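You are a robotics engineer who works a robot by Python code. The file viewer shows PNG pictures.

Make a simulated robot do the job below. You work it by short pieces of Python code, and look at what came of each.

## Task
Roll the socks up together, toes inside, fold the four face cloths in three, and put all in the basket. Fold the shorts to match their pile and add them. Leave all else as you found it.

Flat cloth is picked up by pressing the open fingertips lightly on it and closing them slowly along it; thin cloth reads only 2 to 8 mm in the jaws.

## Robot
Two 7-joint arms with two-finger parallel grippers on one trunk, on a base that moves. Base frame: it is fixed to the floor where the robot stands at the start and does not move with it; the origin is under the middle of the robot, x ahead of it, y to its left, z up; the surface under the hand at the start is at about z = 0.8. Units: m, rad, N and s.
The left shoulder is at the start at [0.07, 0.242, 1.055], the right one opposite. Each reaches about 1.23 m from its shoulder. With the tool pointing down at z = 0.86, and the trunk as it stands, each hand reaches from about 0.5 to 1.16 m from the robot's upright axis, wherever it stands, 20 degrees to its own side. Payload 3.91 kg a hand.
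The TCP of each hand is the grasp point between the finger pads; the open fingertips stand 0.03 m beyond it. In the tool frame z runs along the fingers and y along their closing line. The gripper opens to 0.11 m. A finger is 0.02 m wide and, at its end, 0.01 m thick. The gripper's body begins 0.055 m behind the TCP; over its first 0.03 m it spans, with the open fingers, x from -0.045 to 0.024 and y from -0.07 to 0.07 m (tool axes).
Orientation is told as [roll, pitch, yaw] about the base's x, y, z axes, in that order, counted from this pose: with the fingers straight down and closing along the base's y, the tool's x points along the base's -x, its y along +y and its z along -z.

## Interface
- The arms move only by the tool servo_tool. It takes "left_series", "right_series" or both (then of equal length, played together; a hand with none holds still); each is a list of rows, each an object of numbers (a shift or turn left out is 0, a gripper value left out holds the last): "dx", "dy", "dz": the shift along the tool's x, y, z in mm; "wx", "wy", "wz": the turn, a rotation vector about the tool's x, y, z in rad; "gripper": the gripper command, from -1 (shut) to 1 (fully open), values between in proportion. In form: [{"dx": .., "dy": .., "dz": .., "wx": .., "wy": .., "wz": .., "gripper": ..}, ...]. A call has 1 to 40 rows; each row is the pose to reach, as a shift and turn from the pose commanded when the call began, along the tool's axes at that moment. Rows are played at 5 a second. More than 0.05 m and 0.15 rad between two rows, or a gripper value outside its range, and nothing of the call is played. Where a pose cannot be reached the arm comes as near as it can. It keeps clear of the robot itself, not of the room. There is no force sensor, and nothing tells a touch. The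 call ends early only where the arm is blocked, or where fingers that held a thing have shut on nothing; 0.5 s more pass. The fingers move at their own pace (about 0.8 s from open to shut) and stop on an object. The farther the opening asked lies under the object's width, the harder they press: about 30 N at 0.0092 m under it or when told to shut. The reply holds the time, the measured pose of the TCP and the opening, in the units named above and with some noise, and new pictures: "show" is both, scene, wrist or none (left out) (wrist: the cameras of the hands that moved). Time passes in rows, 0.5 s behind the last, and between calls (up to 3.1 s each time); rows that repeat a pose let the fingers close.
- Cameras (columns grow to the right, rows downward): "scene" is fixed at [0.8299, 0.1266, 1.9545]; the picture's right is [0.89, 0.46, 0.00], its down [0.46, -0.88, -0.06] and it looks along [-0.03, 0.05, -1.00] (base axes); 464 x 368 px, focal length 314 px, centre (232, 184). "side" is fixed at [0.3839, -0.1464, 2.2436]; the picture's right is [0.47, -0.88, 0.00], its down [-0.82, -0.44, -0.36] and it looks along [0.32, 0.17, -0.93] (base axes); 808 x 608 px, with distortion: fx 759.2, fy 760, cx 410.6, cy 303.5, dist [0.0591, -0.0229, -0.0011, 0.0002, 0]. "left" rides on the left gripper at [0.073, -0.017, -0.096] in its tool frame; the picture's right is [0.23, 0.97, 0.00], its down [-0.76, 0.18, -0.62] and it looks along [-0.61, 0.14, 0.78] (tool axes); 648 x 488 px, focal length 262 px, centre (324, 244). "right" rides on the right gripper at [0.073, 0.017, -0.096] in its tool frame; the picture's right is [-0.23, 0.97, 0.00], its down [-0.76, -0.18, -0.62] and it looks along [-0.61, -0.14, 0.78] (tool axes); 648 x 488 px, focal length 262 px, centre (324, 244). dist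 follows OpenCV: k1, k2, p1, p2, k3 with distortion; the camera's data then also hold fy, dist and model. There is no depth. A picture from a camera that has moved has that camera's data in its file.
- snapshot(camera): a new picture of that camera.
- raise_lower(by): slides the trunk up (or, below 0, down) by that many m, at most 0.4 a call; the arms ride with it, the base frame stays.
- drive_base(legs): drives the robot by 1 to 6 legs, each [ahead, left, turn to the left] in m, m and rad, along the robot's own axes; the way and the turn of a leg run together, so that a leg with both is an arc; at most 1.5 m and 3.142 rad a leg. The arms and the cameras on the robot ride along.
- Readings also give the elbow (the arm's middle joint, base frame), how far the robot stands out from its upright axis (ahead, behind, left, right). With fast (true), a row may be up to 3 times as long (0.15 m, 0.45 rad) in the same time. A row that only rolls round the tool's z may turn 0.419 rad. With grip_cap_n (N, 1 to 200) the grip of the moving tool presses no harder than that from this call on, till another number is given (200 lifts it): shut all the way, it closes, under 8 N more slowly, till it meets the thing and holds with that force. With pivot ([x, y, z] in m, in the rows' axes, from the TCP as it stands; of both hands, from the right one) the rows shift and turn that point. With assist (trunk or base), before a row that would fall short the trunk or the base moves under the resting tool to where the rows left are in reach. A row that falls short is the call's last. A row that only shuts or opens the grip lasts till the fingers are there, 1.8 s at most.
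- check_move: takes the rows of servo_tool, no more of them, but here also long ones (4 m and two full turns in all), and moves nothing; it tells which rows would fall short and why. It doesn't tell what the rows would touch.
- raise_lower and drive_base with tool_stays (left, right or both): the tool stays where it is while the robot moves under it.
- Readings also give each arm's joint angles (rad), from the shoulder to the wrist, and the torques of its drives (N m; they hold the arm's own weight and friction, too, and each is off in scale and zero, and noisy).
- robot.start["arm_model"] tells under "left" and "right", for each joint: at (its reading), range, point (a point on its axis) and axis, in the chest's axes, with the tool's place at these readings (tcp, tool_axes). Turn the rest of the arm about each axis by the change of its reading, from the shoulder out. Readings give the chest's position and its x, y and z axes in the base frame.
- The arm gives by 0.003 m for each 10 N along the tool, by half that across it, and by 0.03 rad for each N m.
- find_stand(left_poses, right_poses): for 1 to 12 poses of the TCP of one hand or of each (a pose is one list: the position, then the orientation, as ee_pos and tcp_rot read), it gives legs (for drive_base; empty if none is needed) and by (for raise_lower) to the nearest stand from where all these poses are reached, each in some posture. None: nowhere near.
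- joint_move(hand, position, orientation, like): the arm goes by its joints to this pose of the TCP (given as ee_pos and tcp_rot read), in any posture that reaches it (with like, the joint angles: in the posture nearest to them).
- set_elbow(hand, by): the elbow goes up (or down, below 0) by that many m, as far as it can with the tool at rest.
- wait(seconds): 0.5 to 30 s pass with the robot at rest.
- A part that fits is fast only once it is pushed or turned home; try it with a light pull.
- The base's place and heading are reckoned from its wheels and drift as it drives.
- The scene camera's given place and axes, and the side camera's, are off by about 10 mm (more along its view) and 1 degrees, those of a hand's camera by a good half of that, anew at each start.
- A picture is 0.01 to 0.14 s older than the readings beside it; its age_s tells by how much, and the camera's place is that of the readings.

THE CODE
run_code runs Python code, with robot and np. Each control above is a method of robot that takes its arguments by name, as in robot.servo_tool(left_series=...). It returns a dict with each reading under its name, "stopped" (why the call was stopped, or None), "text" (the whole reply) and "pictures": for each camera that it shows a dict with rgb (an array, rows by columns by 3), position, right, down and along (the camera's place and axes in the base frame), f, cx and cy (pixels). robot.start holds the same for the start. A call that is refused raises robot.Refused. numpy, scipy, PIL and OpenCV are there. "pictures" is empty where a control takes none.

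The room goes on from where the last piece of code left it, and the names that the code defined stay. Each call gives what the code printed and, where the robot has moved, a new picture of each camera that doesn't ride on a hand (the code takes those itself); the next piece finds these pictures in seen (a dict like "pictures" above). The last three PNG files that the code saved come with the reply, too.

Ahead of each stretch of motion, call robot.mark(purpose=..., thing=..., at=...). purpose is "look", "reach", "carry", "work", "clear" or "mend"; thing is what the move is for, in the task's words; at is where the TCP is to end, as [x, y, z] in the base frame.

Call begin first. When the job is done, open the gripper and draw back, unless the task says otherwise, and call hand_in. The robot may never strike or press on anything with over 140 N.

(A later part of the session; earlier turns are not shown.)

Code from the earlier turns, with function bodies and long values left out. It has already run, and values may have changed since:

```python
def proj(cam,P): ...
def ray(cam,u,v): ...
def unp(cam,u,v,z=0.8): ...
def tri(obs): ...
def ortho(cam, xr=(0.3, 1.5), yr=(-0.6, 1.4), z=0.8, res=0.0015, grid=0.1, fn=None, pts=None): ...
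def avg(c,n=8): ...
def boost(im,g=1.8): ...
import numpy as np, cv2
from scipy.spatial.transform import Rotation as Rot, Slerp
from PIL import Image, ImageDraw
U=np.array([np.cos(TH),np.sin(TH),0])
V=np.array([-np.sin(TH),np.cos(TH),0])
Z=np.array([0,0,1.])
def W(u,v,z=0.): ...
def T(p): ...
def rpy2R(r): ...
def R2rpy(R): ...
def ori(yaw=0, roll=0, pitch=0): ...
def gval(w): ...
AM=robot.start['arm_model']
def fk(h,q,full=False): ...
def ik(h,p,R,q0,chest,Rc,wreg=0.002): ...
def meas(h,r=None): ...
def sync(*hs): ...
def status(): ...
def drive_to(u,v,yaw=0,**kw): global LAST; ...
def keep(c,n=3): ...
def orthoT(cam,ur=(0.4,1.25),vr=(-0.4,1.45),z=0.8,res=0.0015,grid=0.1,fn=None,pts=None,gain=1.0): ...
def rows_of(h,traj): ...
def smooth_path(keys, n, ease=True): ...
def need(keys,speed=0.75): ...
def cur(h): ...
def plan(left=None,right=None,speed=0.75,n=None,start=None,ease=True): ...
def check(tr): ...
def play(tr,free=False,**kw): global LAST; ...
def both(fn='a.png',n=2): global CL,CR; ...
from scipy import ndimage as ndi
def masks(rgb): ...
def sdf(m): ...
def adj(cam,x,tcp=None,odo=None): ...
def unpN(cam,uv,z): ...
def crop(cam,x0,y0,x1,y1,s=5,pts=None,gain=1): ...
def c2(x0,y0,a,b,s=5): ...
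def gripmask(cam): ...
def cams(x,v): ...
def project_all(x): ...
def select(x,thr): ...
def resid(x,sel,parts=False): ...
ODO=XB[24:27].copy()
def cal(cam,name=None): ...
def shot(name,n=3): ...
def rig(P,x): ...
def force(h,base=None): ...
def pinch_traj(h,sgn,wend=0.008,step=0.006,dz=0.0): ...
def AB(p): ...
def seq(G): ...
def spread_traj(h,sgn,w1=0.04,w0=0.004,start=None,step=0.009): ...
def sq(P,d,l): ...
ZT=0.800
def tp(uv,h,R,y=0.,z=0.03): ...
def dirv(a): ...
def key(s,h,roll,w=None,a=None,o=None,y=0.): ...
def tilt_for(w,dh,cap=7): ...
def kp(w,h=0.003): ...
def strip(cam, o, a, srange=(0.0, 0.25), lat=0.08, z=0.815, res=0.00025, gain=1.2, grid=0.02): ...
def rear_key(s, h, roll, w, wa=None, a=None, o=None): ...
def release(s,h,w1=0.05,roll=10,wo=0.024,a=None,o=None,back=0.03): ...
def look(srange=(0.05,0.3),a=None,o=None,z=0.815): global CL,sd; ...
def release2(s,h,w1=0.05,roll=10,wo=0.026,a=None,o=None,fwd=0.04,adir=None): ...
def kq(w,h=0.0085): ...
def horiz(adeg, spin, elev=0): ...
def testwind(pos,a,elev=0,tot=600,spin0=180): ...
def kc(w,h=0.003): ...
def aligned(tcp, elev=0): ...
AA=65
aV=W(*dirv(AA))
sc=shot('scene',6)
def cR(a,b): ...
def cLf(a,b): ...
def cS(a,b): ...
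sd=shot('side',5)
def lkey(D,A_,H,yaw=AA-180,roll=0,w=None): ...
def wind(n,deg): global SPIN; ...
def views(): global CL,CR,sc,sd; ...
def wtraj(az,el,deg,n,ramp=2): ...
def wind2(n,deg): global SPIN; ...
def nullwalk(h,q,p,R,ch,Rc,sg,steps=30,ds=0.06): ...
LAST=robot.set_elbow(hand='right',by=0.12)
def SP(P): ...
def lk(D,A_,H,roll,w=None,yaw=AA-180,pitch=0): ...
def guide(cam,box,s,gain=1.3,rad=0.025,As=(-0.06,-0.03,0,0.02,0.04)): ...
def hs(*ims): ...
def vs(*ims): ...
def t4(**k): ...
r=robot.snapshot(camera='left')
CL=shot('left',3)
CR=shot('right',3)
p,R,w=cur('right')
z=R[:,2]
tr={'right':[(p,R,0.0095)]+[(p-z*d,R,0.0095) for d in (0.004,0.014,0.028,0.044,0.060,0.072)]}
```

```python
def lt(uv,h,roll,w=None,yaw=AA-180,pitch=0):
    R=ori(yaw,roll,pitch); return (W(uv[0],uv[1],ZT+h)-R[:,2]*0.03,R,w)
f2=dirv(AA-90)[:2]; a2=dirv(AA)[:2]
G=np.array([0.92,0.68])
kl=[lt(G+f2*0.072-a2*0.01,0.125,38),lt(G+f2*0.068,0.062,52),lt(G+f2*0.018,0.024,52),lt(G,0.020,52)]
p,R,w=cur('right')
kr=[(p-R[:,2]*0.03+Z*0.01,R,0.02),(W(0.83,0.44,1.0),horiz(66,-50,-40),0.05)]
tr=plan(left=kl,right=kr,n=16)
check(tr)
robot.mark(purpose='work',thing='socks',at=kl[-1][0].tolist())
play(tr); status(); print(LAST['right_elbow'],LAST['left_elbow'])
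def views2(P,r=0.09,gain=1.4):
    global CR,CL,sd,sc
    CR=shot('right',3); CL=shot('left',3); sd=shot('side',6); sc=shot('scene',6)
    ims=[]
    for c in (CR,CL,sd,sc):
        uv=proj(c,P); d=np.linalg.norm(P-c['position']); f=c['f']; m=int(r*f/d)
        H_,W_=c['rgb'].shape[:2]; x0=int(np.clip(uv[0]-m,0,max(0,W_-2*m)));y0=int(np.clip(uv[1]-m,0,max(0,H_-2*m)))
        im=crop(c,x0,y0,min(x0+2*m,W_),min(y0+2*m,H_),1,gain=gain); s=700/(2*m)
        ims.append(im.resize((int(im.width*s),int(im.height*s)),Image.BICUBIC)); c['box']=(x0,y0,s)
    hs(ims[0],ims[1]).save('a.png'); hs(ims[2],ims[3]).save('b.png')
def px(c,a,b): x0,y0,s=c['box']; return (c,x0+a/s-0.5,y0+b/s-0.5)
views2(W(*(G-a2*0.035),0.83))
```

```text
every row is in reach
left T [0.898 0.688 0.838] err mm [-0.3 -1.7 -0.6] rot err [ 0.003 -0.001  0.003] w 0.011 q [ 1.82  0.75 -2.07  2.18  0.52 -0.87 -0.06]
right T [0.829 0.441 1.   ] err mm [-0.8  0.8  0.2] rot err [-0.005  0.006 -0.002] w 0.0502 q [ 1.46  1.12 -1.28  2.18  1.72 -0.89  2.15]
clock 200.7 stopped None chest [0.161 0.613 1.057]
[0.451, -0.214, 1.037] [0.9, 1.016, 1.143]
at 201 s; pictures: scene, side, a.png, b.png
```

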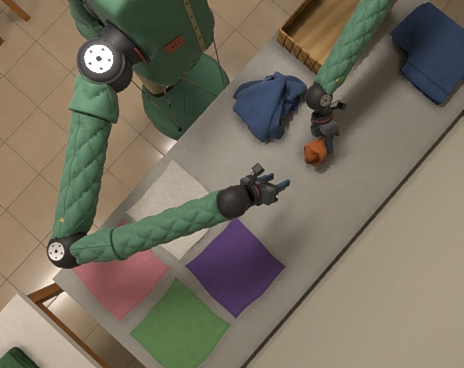

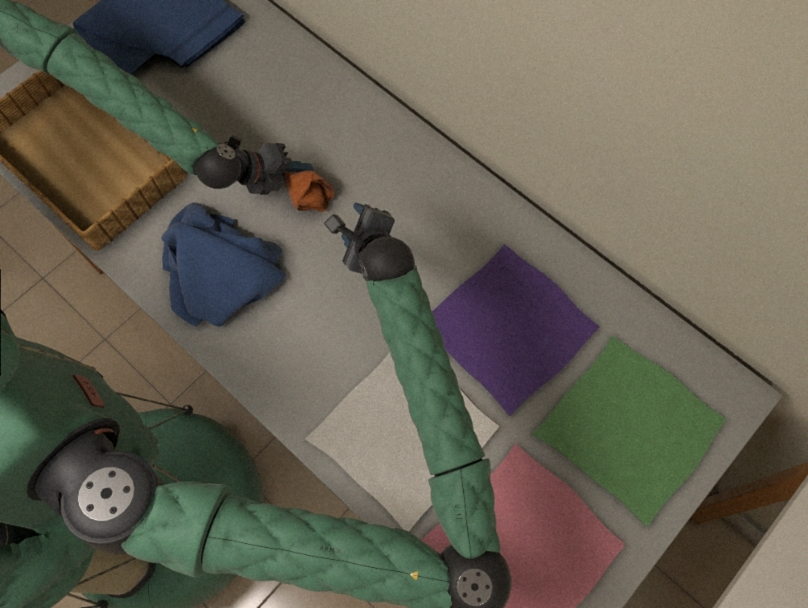

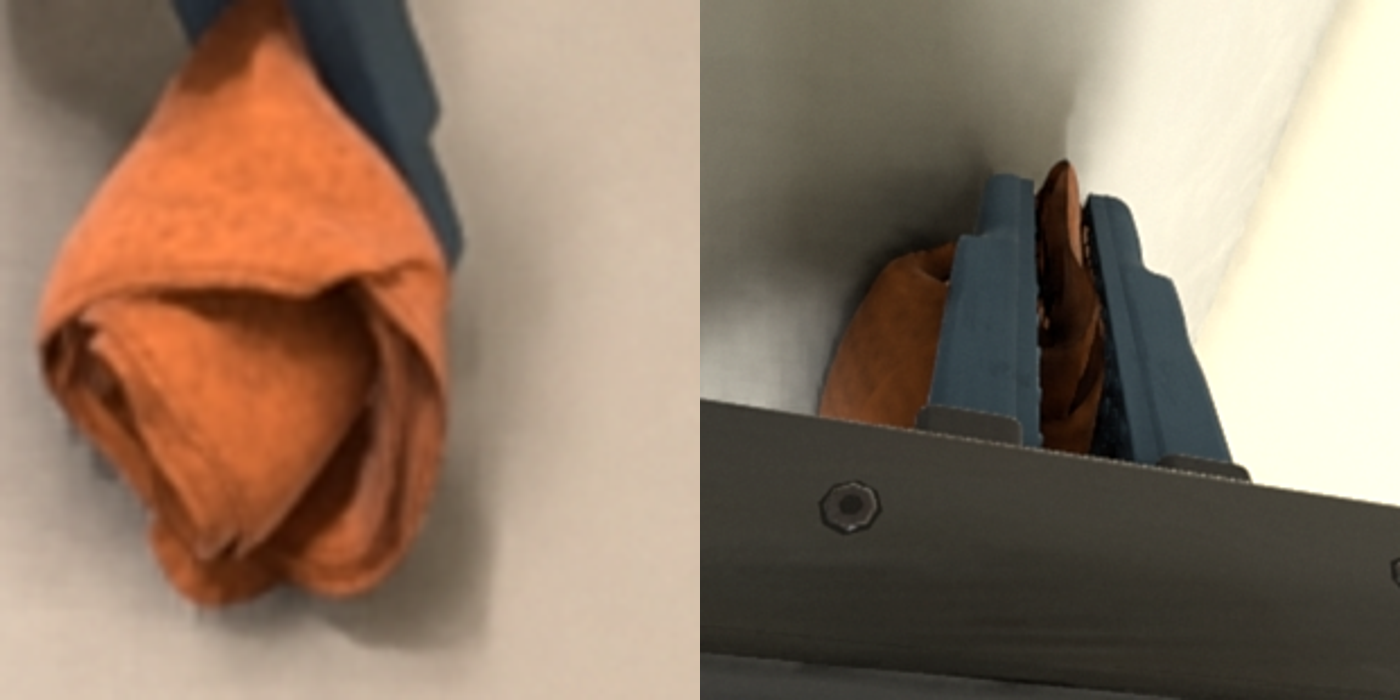

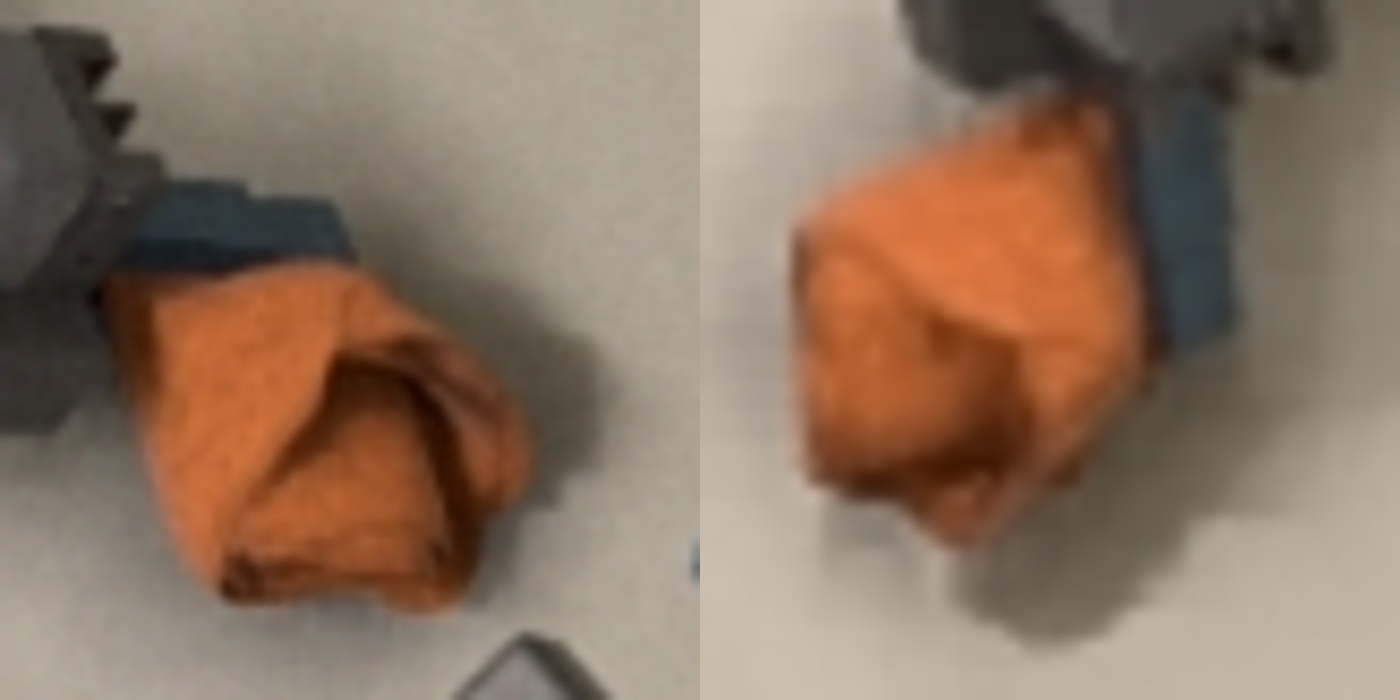

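```python
p,R,w=cur('left'); y=R[:,1]*np.sign(R[2,1])
tr={'left':[(p+y*(w_-0.011)/2,R,w_) for w_ in (0.018,0.026,0.036,0.044)]}
p2=tr['left'][-1][0]
tr=plan(left=[(p2+aV*0.04,R,0.046),(p2+aV*0.075+Z*0.05,ori(-115,38),0.06)],n=7,start=tr)
check(tr)
robot.mark(purpose='clear',thing='socks',at=tr['left'][-1][0].tolist())
play(tr,grip_cap_n=200); status()
views2(W(*(G-a2*0.035),0.83))
```

```text
every row is in reach
left T [0.939 0.753 0.902] err mm [-0.3 -1.   0.4] rot err [-0.001  0.001  0.002] w 0.0611 q [ 2.05  0.78 -2.16  2.05  1.16 -0.77 -0.52]
right T [0.829 0.441 1.001] err mm [-1.1  1.   0.7] rot err [-0.004  0.005 -0.003] w 0.0502 q [ 1.47  1.12 -1.3   2.18  1.72 -0.88  2.15]
clock 203.5 stopped None chest [0.161 0.613 1.056]
at 204 s; pictures: scene, side, a.png, b.png
```

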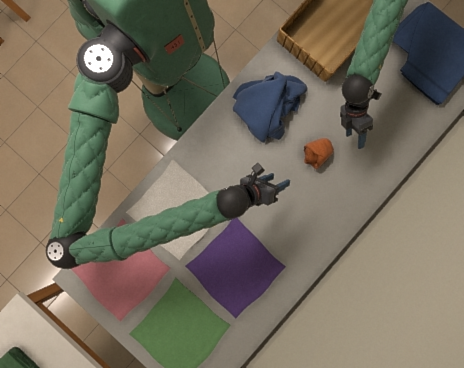

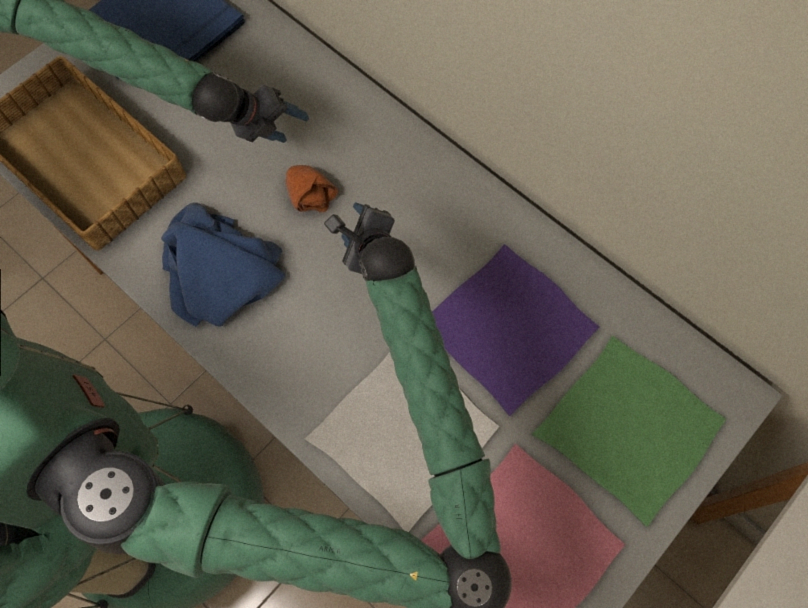

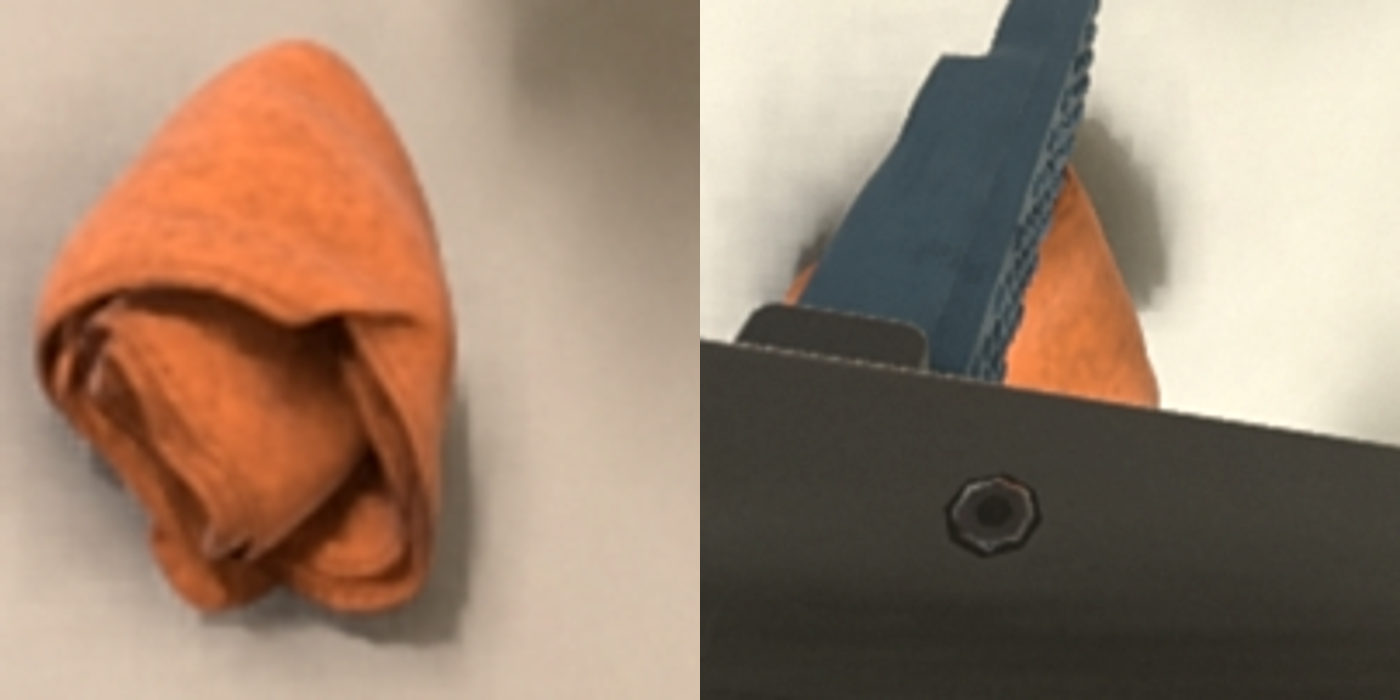

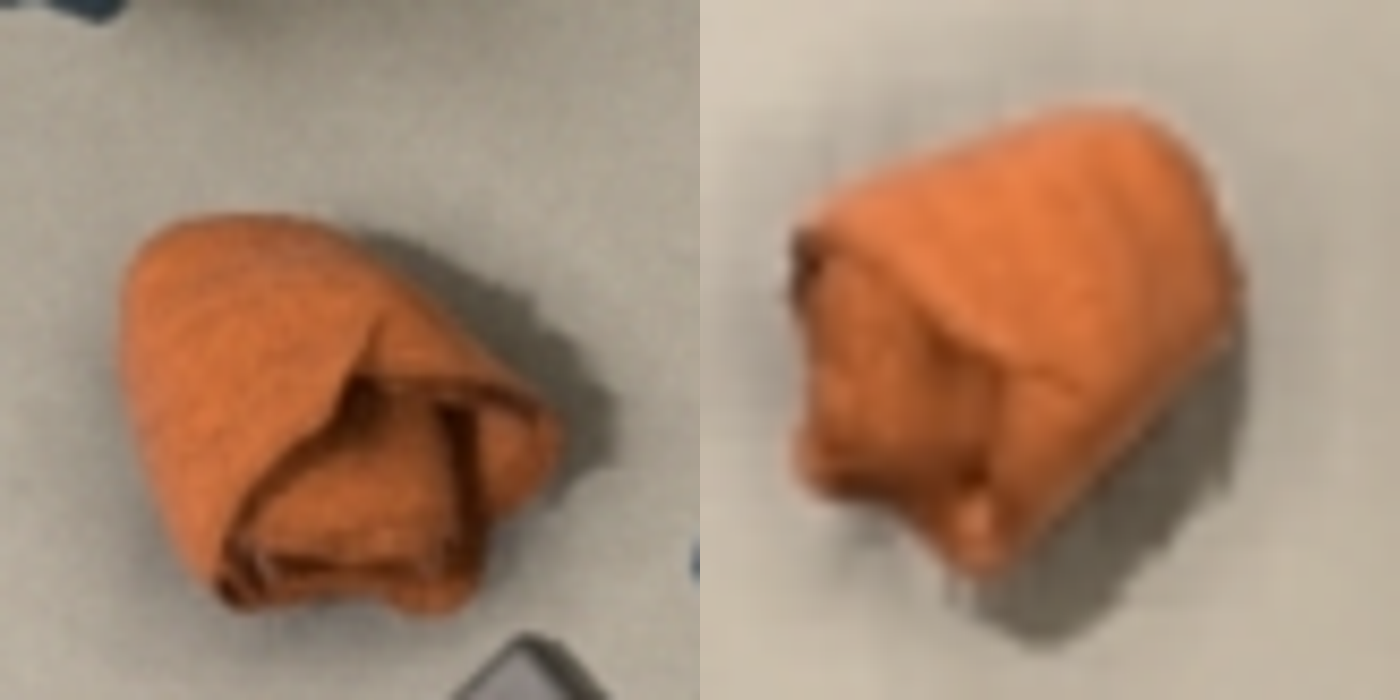

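```python
for h in ('left','right'): print(h,np.round(AM[h]['point'],3).tolist(),AM[h]['tcp'])
orthoT(sd,(0.4,1.25),(-0.4,0.9),z=0.804,res=0.001,gain=1.3,fn='a.png')
orthoT(sc,(-0.5,1.25),(-1.2,0.9),z=0.804,res=0.002,gain=1.2,fn='b.png')
```

```text
left [[0.061, 0.155, 0.001], [0.061, 0.242, 0.001], [0.1, 0.398, 0.026], [0.222, 0.75, 0.098], [0.335, 0.637, 0.135], [0.514, 0.354, 0.187], [0.515, 0.354, 0.132]] [0.5168, 0.3536, -0.0028]
right [[0.061, -0.157, 0.001], [0.061, -0.243, 0.001], [0.16, -0.369, 0.027], [0.42, -0.64, 0.091], [0.56, -0.559, 0.118], [0.805, -0.328, 0.163], [0.806, -0.328, 0.108]] [0.8081, -0.3283, -0.0272]
at 204 s; pictures: a.png, b.png
```

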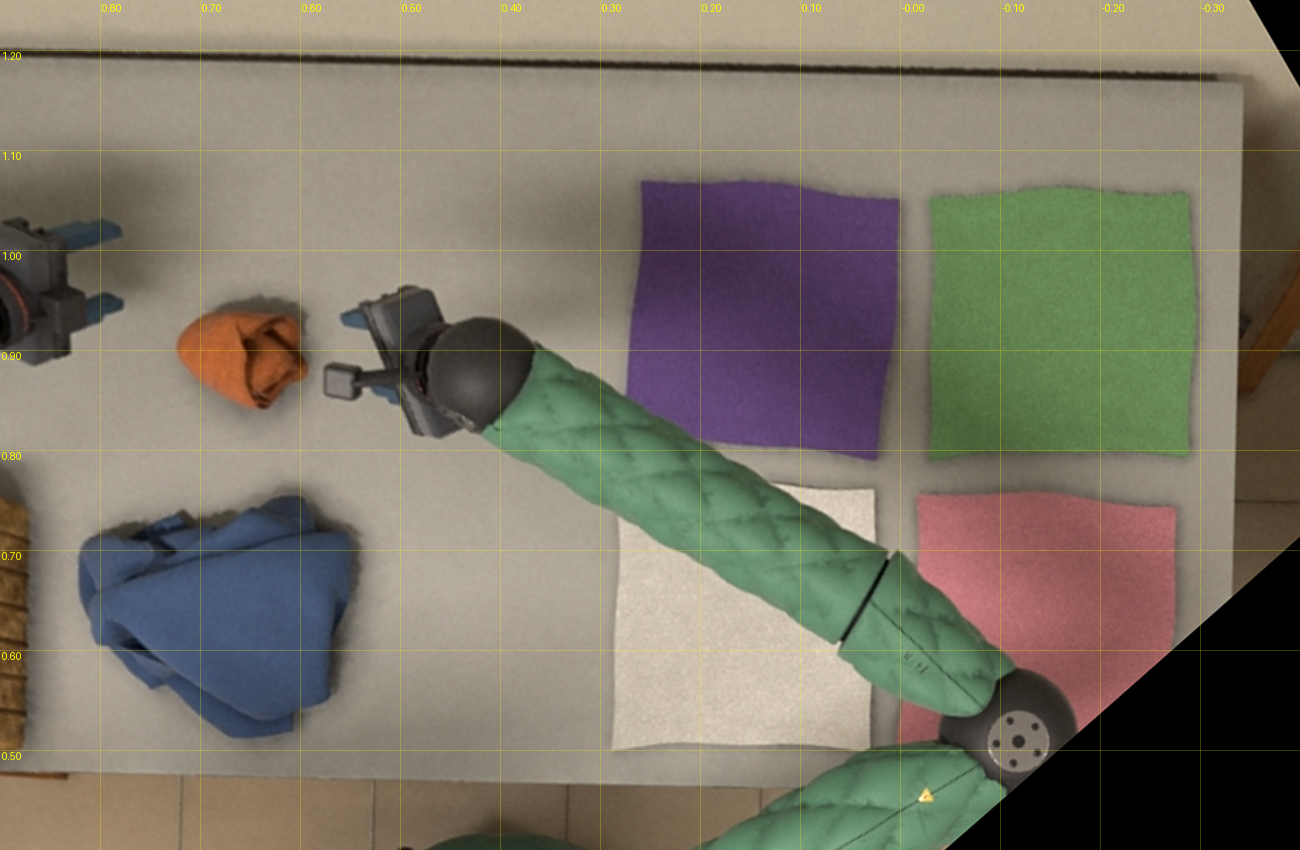

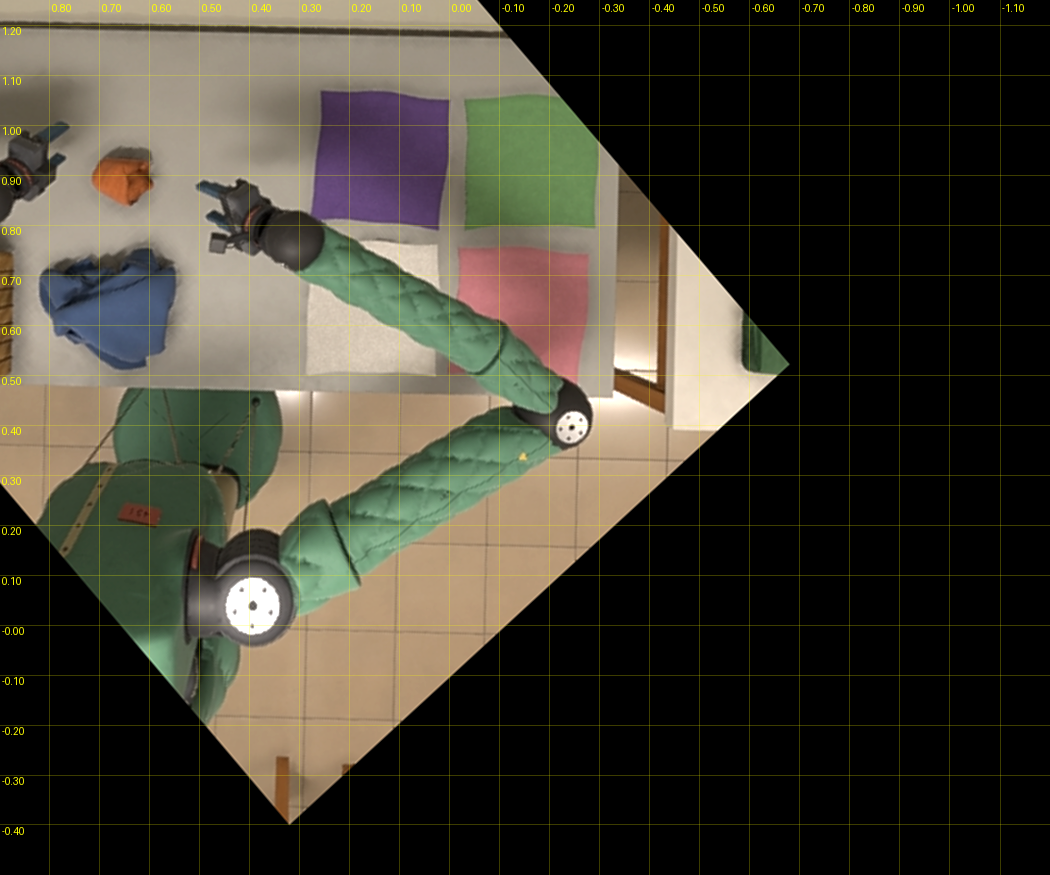

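```python
Rc0=np.stack([U,V,Z],1)
def ikat(h,uvz,R,u0,v0,zc=1.055,q0=None):
    ch=W(u0+0.011,v0,zc); q0=np.array([1.9,0.7,-1.9,1.9,1.7,-1.4,-0.6]) if q0 is None else q0
    q,e=ik(h,W(*uvz),R,q0,ch,Rc0); pts=fk(h,q,True)[2]
    return q,e,T(ch+Rc0@pts[3])
for u0 in (-0.02,0.04):
  print('u0',u0)
  for h,yaw,vs_ in (('left',-90,(0.25,-0.05)),('right',90,(0.07,-0.24))):
    for v in vs_:
        for u,tl in ((0.5,0),(0.6,-20),(1.06,0),(0.96,25)):
            # tl>0: hand leans away from robot
            R=Rot.from_rotvec(V*np.radians(tl)).as_matrix()@ori(yaw)
            q,e,el=ikat(h,(u,v,0.83),R,u0,0.02)
            print(h,v,u,tl,q.round(2),round(e,4),el.round(2))
print(ori(-90)[:,0]@V, ori(90)[:,0]@V, (Rot.from_rotvec(V*0.3).as_matrix()@ori(90))[:,2]@U)
```

```text
u0 -0.02
left 0.25 0.5 0 [ 1.86  1.05 -2.    2.4   1.55 -1.35 -0.25] 0.0 [0.34 0.71 1.13]
left 0.25 0.6 -20 [ 1.8   1.02 -1.96  2.32  1.19 -1.27 -0.2 ] 0.0 [0.36 0.71 1.12]
left 0.25 1.06 0 [ 1.61  0.29 -1.84  0.66  1.8  -1.45 -1.23] 0.0001 [0.58 0.38 1.07]
left 0.25 0.96 25 [ 1.6   0.35 -1.83  0.79  1.95 -1.82 -1.15] 0.0001 [0.57 0.42 1.07]
left -0.05 0.5 0 [ 1.79  0.37 -1.87  2.18  1.63 -1.28  0.2 ] 0.0 [0.56 0.43 1.16]
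left -0.05 0.6 -20 [ 1.75  0.39 -1.85  2.11  1.26 -1.36  0.21] 0.0 [0.56 0.43 1.14]
left -0.05 1.06 0 [ 1.54 -0.23 -1.8   0.15  1.79 -1.49 -1.2 ] 0.0092 [0.57 0.1  1.04]
left -0.05 0.96 25 [ 1.54 -0.14 -1.75  0.35  1.94 -1.87 -1.06] 0.0002 [0.58 0.15 1.04]
right 0.07 0.5 0 [ 1.79  0.41 -1.87  2.21  1.62 -1.28  0.18] 0.0 [ 0.55 -0.41  1.16]
right 0.07 0.6 -20 [ 1.75  0.42 -1.86  2.14  1.25 -1.36  0.2 ] 0.0 [ 0.55 -0.41  1.14]
right 0.07 1.06 0 [ 1.54 -0.21 -1.8   0.15  1.79 -1.5  -1.21] 0.0053 [ 0.57 -0.07  1.04]
right 0.07 0.96 25 [ 1.55 -0.08 -1.76  0.43  1.95 -1.86 -1.04] 0.0002 [ 0.59 -0.14  1.04]
right -0.24 0.5 0 [ 1.87  1.11 -2.    2.4   1.55 -1.37 -0.31] 0.0 [ 0.31 -0.69  1.12]
right -0.24 0.6 -20 [ 1.81  1.08 -1.97  2.32  1.19 -1.26 -0.27] 0.0 [ 0.33 -0.69  1.11]
right -0.24 1.06 0 [ 1.61  0.32 -1.84  0.66  1.8  -1.45 -1.25] 0.0001 [ 0.58 -0.36  1.07]
right -0.24 0.96 25 [ 1.61  0.38 -1.84  0.79  1.94 -1.83 -1.18] 0.0001 [ 0.57 -0.39  1.07]
u0 0.04
left 0.25 0.5 0 [ 1.91  1.06 -2.05  2.46  1.61 -1.34 -0.22] 0.0205 [0.4  0.72 1.14]
left 0.25 0.6 -20 [ 1.8   1.07 -1.96  2.45  1.15 -1.31 -0.13] 0.0 [0.4  0.72 1.11]
left 0.25 1.06 0 [ 1.66  0.45 -1.87  1.    1.78 -1.41 -1.05] 0.0 [0.61 0.46 1.09]
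left 0.25 0.96 25 [ 1.65  0.49 -1.86  1.08  1.99 -1.75 -1.  ] 0.0 [0.61 0.48 1.09]
left -0.05 0.5 0 [ 1.79  0.35 -1.85  2.29  1.6  -1.28  0.33] 0.0 [0.62 0.41 1.16]
left -0.05 0.6 -20 [ 1.74  0.37 -1.84  2.23  1.24 -1.41  0.33] 0.0 [0.62 0.43 1.14]
left -0.05 1.06 0 [ 1.62  0.02 -1.83  0.73  1.8  -1.44 -0.88] 0.0001 [0.65 0.24 1.08]
left -0.05 0.96 25 [ 1.59  0.07 -1.78  0.84  2.03 -1.76 -0.81] 0.0001 [0.65 0.26 1.06]
right 0.07 0.5 0 [ 1.79  0.39 -1.86  2.31  1.59 -1.28  0.32] 0.0 [ 0.62 -0.4   1.16]
right 0.07 0.6 -20 [ 1.74  0.41 -1.84  2.25  1.23 -1.41  0.32] 0.0 [ 0.62 -0.41  1.13]
right 0.07 1.06 0 [ 1.62  0.05 -1.83  0.77  1.8  -1.44 -0.88] 0.0001 [ 0.65 -0.22  1.08]
right 0.07 0.96 25 [ 1.59  0.1  -1.78  0.87  2.03 -1.75 -0.81] 0.0 [ 0.65 -0.24  1.06]
right -0.24 0.5 0 [ 1.94  1.13 -2.09  2.46  1.6  -1.35 -0.29] 0.0204 [ 0.36 -0.7   1.14]
right -0.24 0.6 -20 [ 1.81  1.14 -1.97  2.45  1.16 -1.3  -0.2 ] 0.0 [ 0.36 -0.7   1.1 ]
right -0.24 1.06 0 [ 1.66  0.48 -1.87  1.    1.78 -1.41 -1.08] 0.0 [ 0.61 -0.44  1.09]
right -0.24 0.96 25 [ 1.65  0.52 -1.87  1.08  1.98 -1.76 -1.03] 0.0 [ 0.6  -0.46  1.09]
1.0 -1.0 -0.2955202066613395
at 204 s; pictures: none, as the robot has not moved
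```

```python
kl=[(W(0.82,0.835,0.96),ori(-90),0.032)]
kr=[(W(0.83,0.53,0.99),ori(-10,0,0)@Rot.from_euler('y',0.0).as_matrix(),0.04),(W(0.81,0.655,0.96),ori(90),0.032)]
tr=plan(left=kl,right=kr,speed=0.78)
print(len(tr['right']),Rot.from_matrix(cur('right')[1].T@ori(90)).magnitude())
check(tr)
robot.mark(purpose='reach',thing='face cloths',at=W(0.81,0.055,0.96).tolist())
ok=play(tr); status(); print(LAST['right_elbow'],LAST['left_elbow'])
if ok:
    views2(W(0.9,0.65,0.83))
    drive_to(0.15,0.02); status(); print(LAST['robot x, y, heading'])
    CR=shot('right',3);CL=shot('left',3);sd=shot('side',6);sc=shot('scene',6)
    hs(Image.fromarray(CL['rgb']),Image.fromarray(CR['rgb'])).save('c.png')
```

```text
26 2.730964005496809
every row is in reach
left T [0.82  0.834 0.96 ] err mm [-0.1 -1.3  0.2] rot err [-0.004 -0.001 -0.003] w 0.0321 q [ 2.24  0.84 -2.18  2.07  1.91 -1.3  -0.52]
right T [0.81  0.656 0.96 ] err mm [ 0.   1.  -0.2] rot err [-0.006  0.007 -0.002] w 0.0322 q [ 1.64  0.46 -1.45  1.93  1.68 -1.7  -0.08]
clock 210.1 stopped None chest [0.162 0.616 1.055]
[0.74, -0.012, 1.094] [0.818, 1.073, 1.276]
left T [0.814 0.251 0.96 ] err mm [0. 0. 0.] rot err [0. 0. 0.] w 0.0321 q [ 2.24  0.84 -2.18  2.07  1.91 -1.3  -0.52]
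right T [0.804 0.072 0.96 ] err mm [0. 0. 0.] rot err [0. 0. 0.] w 0.0322 q [ 1.64  0.46 -1.45  1.93  1.68 -1.7  -0.08]
clock 213.6 stopped None chest [0.157 0.03  1.055]
[0.1479, -0.0124, -0.235]
at 214 s; pictures: scene, side, a.png, b.png, c.png
```

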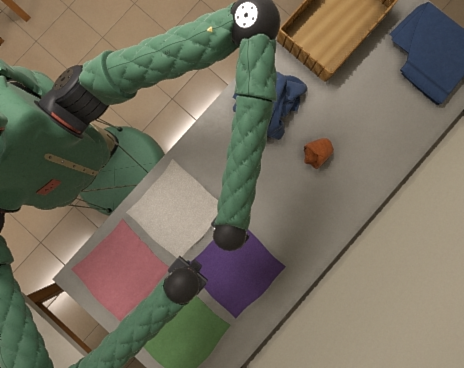

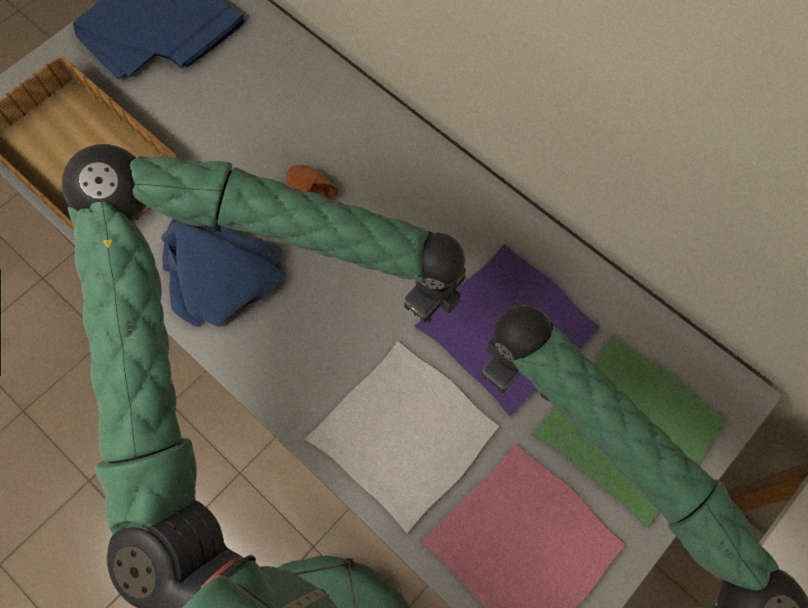

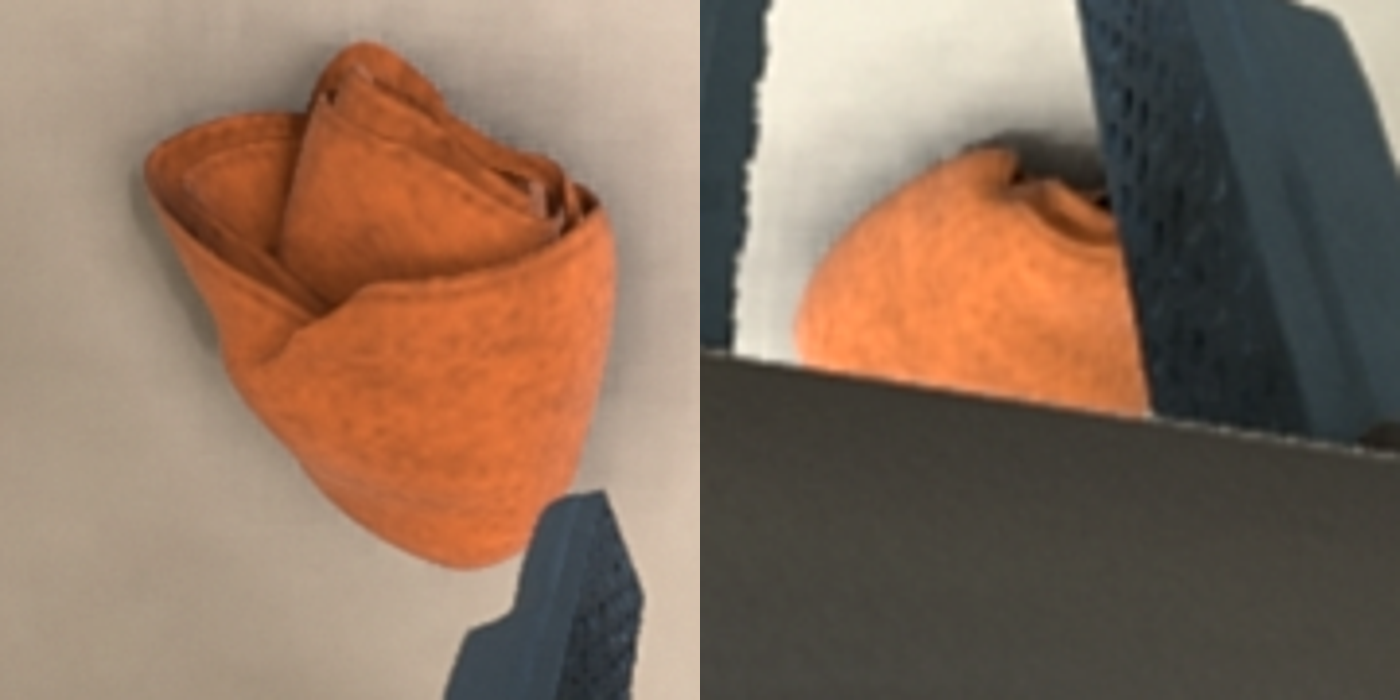

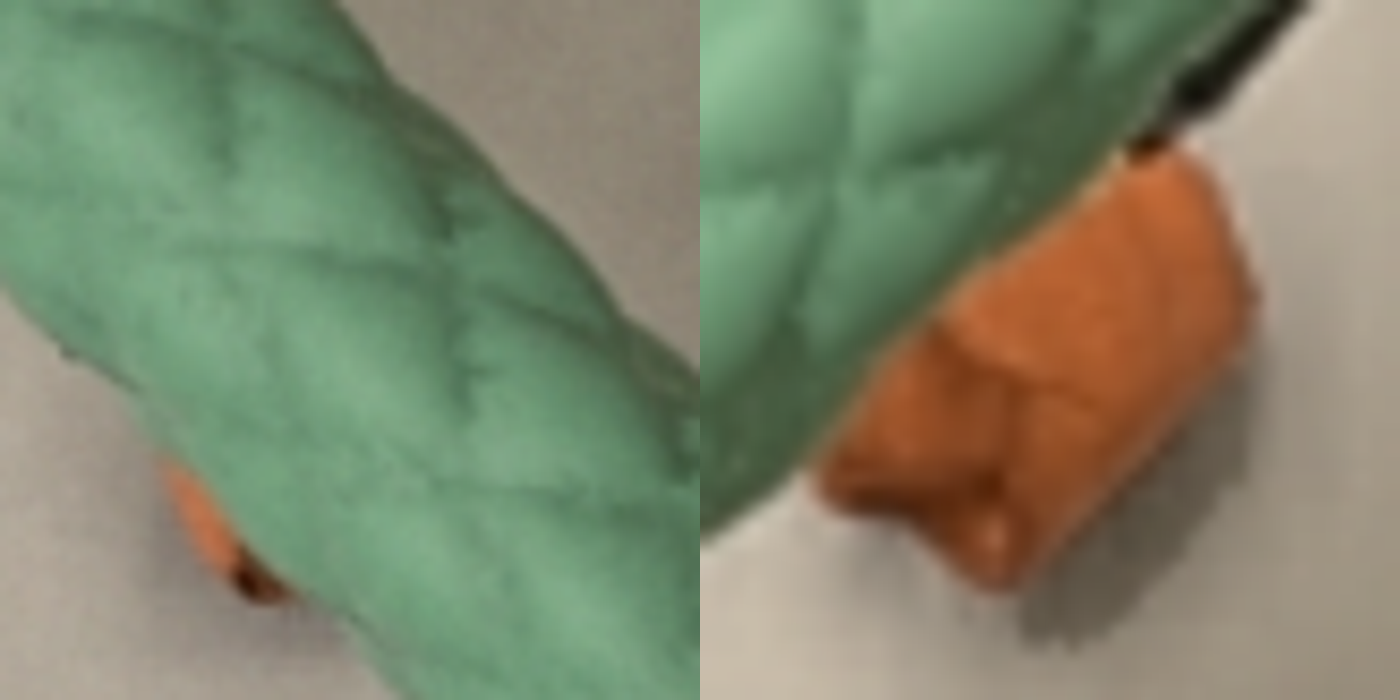

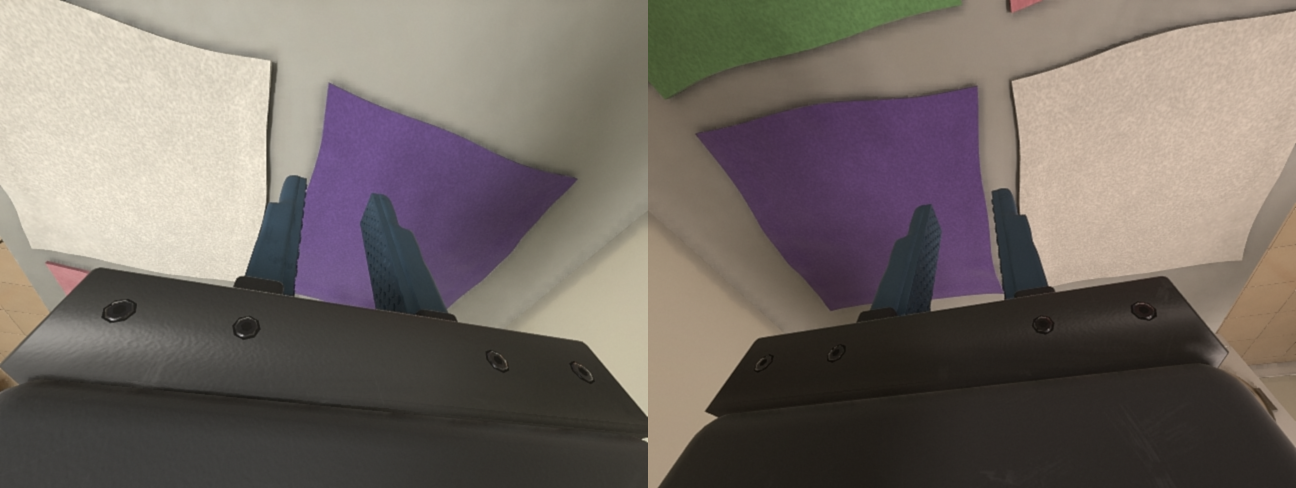

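```python
ur,vr=(0.6,1.15),(-0.15,0.4)
ims=[orthoT(c,ur,vr,z=0.804,res=0.001,grid=0.05,gain=1.2) for c in (CL,CR,sd)]
hs(*ims).save('a.png')
print(ODO)
```

```text
[0.001 0.005 0.001]
at 214 s; pictures: a.png
```

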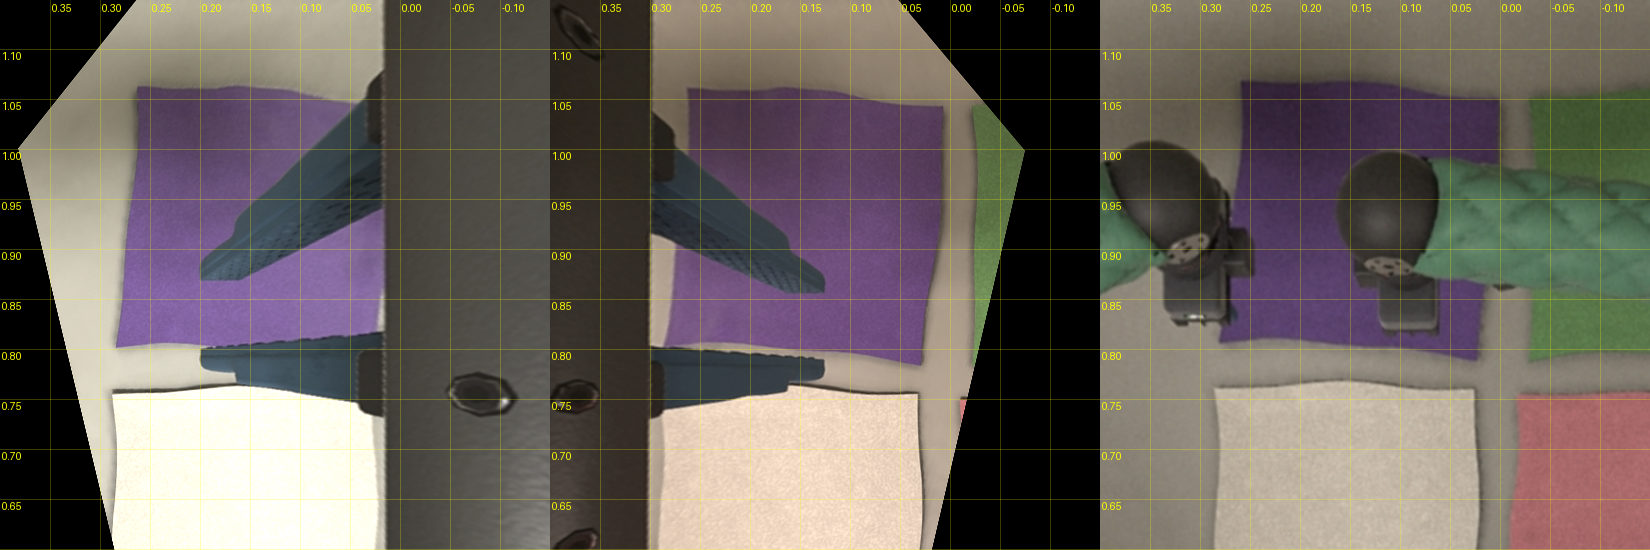

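```python
ODO=np.array(ODO)+np.r_[W(0.005,-0.004)[:2],0]
def cmask(rgb,name):
    if name!='white': return masks(rgb)[name]
    hsv=cv2.cvtColor(cv2.GaussianBlur(rgb,(0,0),0.6),cv2.COLOR_RGB2HSV).astype(int); return hsv
class CF:
    def __init__(s,NL,FL,FR,NR):
        s.P=np.array([NL,FL,FR,NR],float); s.c=s.P.mean(0)
        d=(s.P[1]+s.P[2]-s.P[0]-s.P[3])/2; n=(s.P[0]+s.P[1]-s.P[2]-s.P[3])/2
        s.L=np.linalg.norm(d); s.Wd=np.linalg.norm(n)
        s.ang=(np.degrees(np.arctan2(d[1],d[0]))+np.degrees(np.arctan2(n[1],n[0]))-90)/2
        s.d=np.array([np.cos(np.radians(s.ang)),np.sin(np.radians(s.ang))]); s.n=np.array([-s.d[1],s.d[0]])
    def uv(s,x,t): return s.c+s.d*x+s.n*t
    def st(s,uv): q=np.array(uv)[...,:2]-s.c; return np.stack([q@s.d,q@s.n],-1)
    def R(s,h,lean): return Rot.from_rotvec(W(*s.n)*np.radians(lean)).as_matrix()@ori((-90 if h=='left' else 90)+s.ang)
    def key(s,h,x,t,ht,lean,w,sg,wref=None):
        # x,ht: place of the inner finger's pad edge at its tip; sg: fold direction along d
        R=s.R(h,lean); y=R[:,1]*np.sign(R[:,1]@W(*s.d))*sg; wr=w if wref is None else wref
        return (W(*s.uv(x,t),ZT+ht)-y*wr/2-R[:,2]*0.03,R,w)
def orthoC(cam,cf,z=0.804,res=0.0006,half=(0.17,0.17),gain=1.2,grid=0.05,c0=(0,0)):
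    xs=c0[0]+np.arange(half[0],-half[0],-res); ys=c0[1]+np.arange(half[1],-half[1],-res)
    X,Y=np.meshgrid(xs,ys,indexing='ij'); uvv=cf.c+X[...,None]*cf.d+Y[...,None]*cf.n
    P=uvv[...,:1]*U+uvv[...,1:]*V+z*Z; uv=proj(cam,P).astype(np.float32); uv[(P-cam['position'])@cam['along']<0.02]=-10
    im=Image.fromarray(np.clip(cv2.remap(cam['rgb'],uv[...,0],uv[...,1],cv2.INTER_CUBIC).astype(float)*gain,0,255).astype(np.uint8)); d=ImageDraw.Draw(im,'RGBA')
    for x in np.arange(np.ceil(xs[-1]/grid)*grid,xs[0],grid):
        r=(xs[0]-x)/res; d.line([(0,r),(im.width,r)],fill=(255,255,0,70)); d.text((2,r),f'{x:.2f}',fill=(255,255,0,255))
    for y in np.arange(np.ceil(ys[-1]/grid)*grid,ys[0],grid):
        c=(ys[0]-y)/res; d.line([(c,0),(c,im.height)],fill=(255,255,0,70)); d.text((c+2,2),f'{y:.2f}',fill=(255,255,0,255))
    return im
def edge_at(cam,cf,t,x0,z=0.804,span=0.012):
    # strongest colour step along d near x0
    xs=np.arange(x0-span,x0+span,0.0004); out=[]
    for dt in np.linspace(-0.008,0.008,9):
        uvv=cf.c+xs[:,None]*cf.d+(t+dt)*cf.n; P=uvv[:,:1]*U+uvv[:,1:]*V+z*Z; uv=proj(cam,P).astype(np.float32)
        out.append(cv2.remap(cam['rgb'].astype(np.float32),uv[None,:,0],uv[None,:,1],cv2.INTER_LINEAR)[0])
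    m=np.mean(out,0); g=np.linalg.norm(ndi.gaussian_filter1d(m,2.5,axis=0,order=1),axis=1)
    return xs[np.argmax(g)]
PUR=CF((0.802,0.284),(1.062,0.263),(1.043,0.006),(0.785,0.028)); cf=PUR
print(cf.c,cf.L,cf.Wd,cf.ang)
sd=shot('side',6)
for t in (0.09,-0.09): print(t,[round(edge_at(c,cf,t,x0),4) for x0 in (-0.13,0.13) for c in (CL if t>0 else CR,sd)])
hs(orthoC(CL,cf),orthoC(CR,cf),orthoC(sd,cf)).save('a.png')
```

```text
[0.923 0.145] 0.25989084247044947 0.2571308032889097 -4.379754550623645
0.09 [np.float64(-0.1232), np.float64(-0.124), np.float64(0.1324), np.float64(0.1336)]
-0.09 [np.float64(-0.1252), np.float64(-0.1248), np.float64(0.13), np.float64(0.1328)]
at 214 s; pictures: a.png
```

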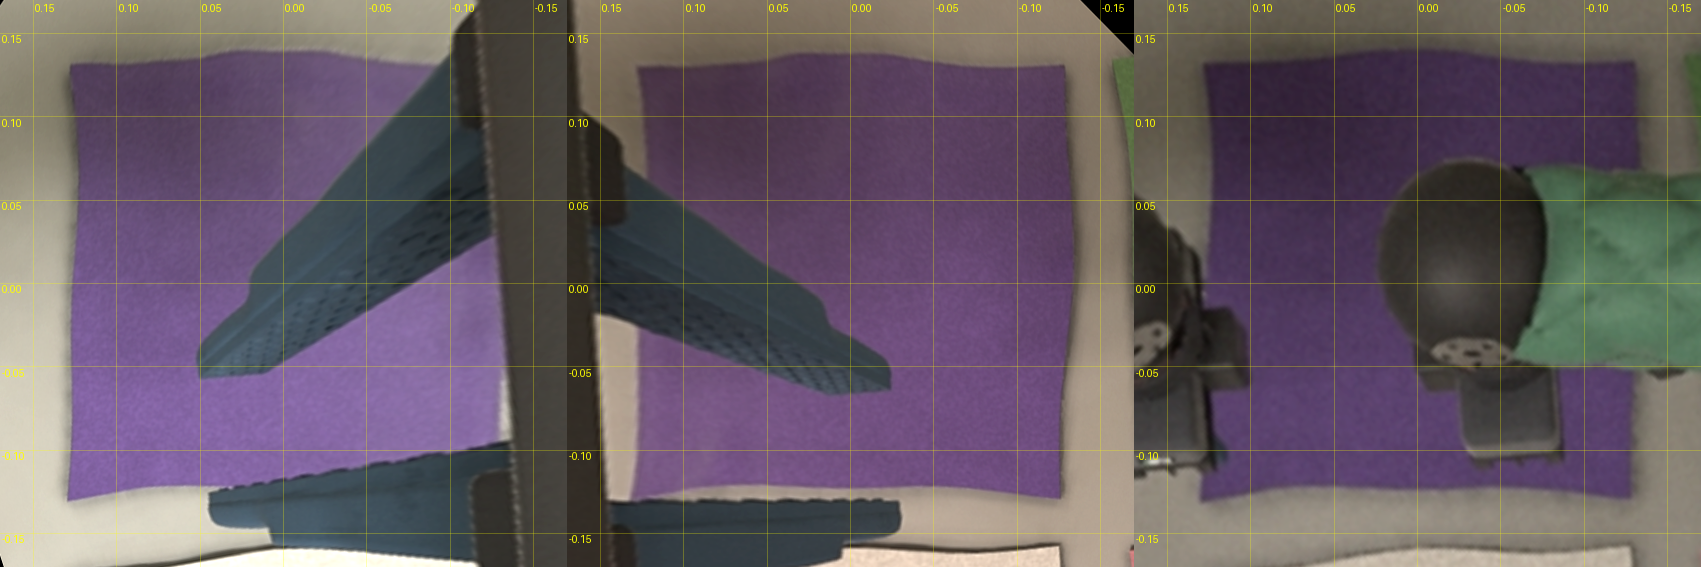

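```python
TT={'left':0.09,'right':-0.09}; HH=('left','right')
e={'left':-0.1235,'right':-0.125}; b=0.028; w0=0.033; sg=1
ks={h:[cf.key(h,e[h]+sg*b,TT[h],0.03,-2*sg,w0,sg),cf.key(h,e[h]+sg*b,TT[h],0.010,-2*sg,w0,sg)] for h in HH}
tr=plan(left=ks['left'],right=ks['right'],n=6)
for h in HH: tr[h]+=[cf.key(h,e[h]+sg*b,TT[h],ht,-2*sg,w0,sg) for ht in (0.005,0.0015,0.0015)]
check(tr)
robot.mark(purpose='reach',thing='face cloths',at=tr['right'][-1][0].tolist())
play(tr); status()
def wv(fn='a.png',box=(200,110,480,330),s=3,gain=1.3):
    global CL,CR
    CL=shot('left',3);CR=shot('right',3); x0,y0,x1,y1=box
    hs(crop(CL,x0,y0,x1,y1,s,gain=gain),crop(CR,648-x1,y0,648-x0,y1,s,gain=gain)).save(fn)
wv()
```

```text
every row is in reach
left T [0.817 0.243 0.833] err mm [-0.6 -0.8  2.1] rot err [ 0.002 -0.004  0.   ] w 0.0319 q [ 2.    0.84 -2.15  2.1   1.66 -1.2  -0.49]
right T [0.802 0.064 0.833] err mm [ 0.  -0.6  1.9] rot err [ 0.003 -0.003 -0.003] w 0.0323 q [ 1.51  0.48 -1.56  1.98  1.47 -1.57  0.  ]
clock 215.5 stopped None chest [0.156 0.029 1.056]
at 216 s; pictures: scene, side, a.png
```

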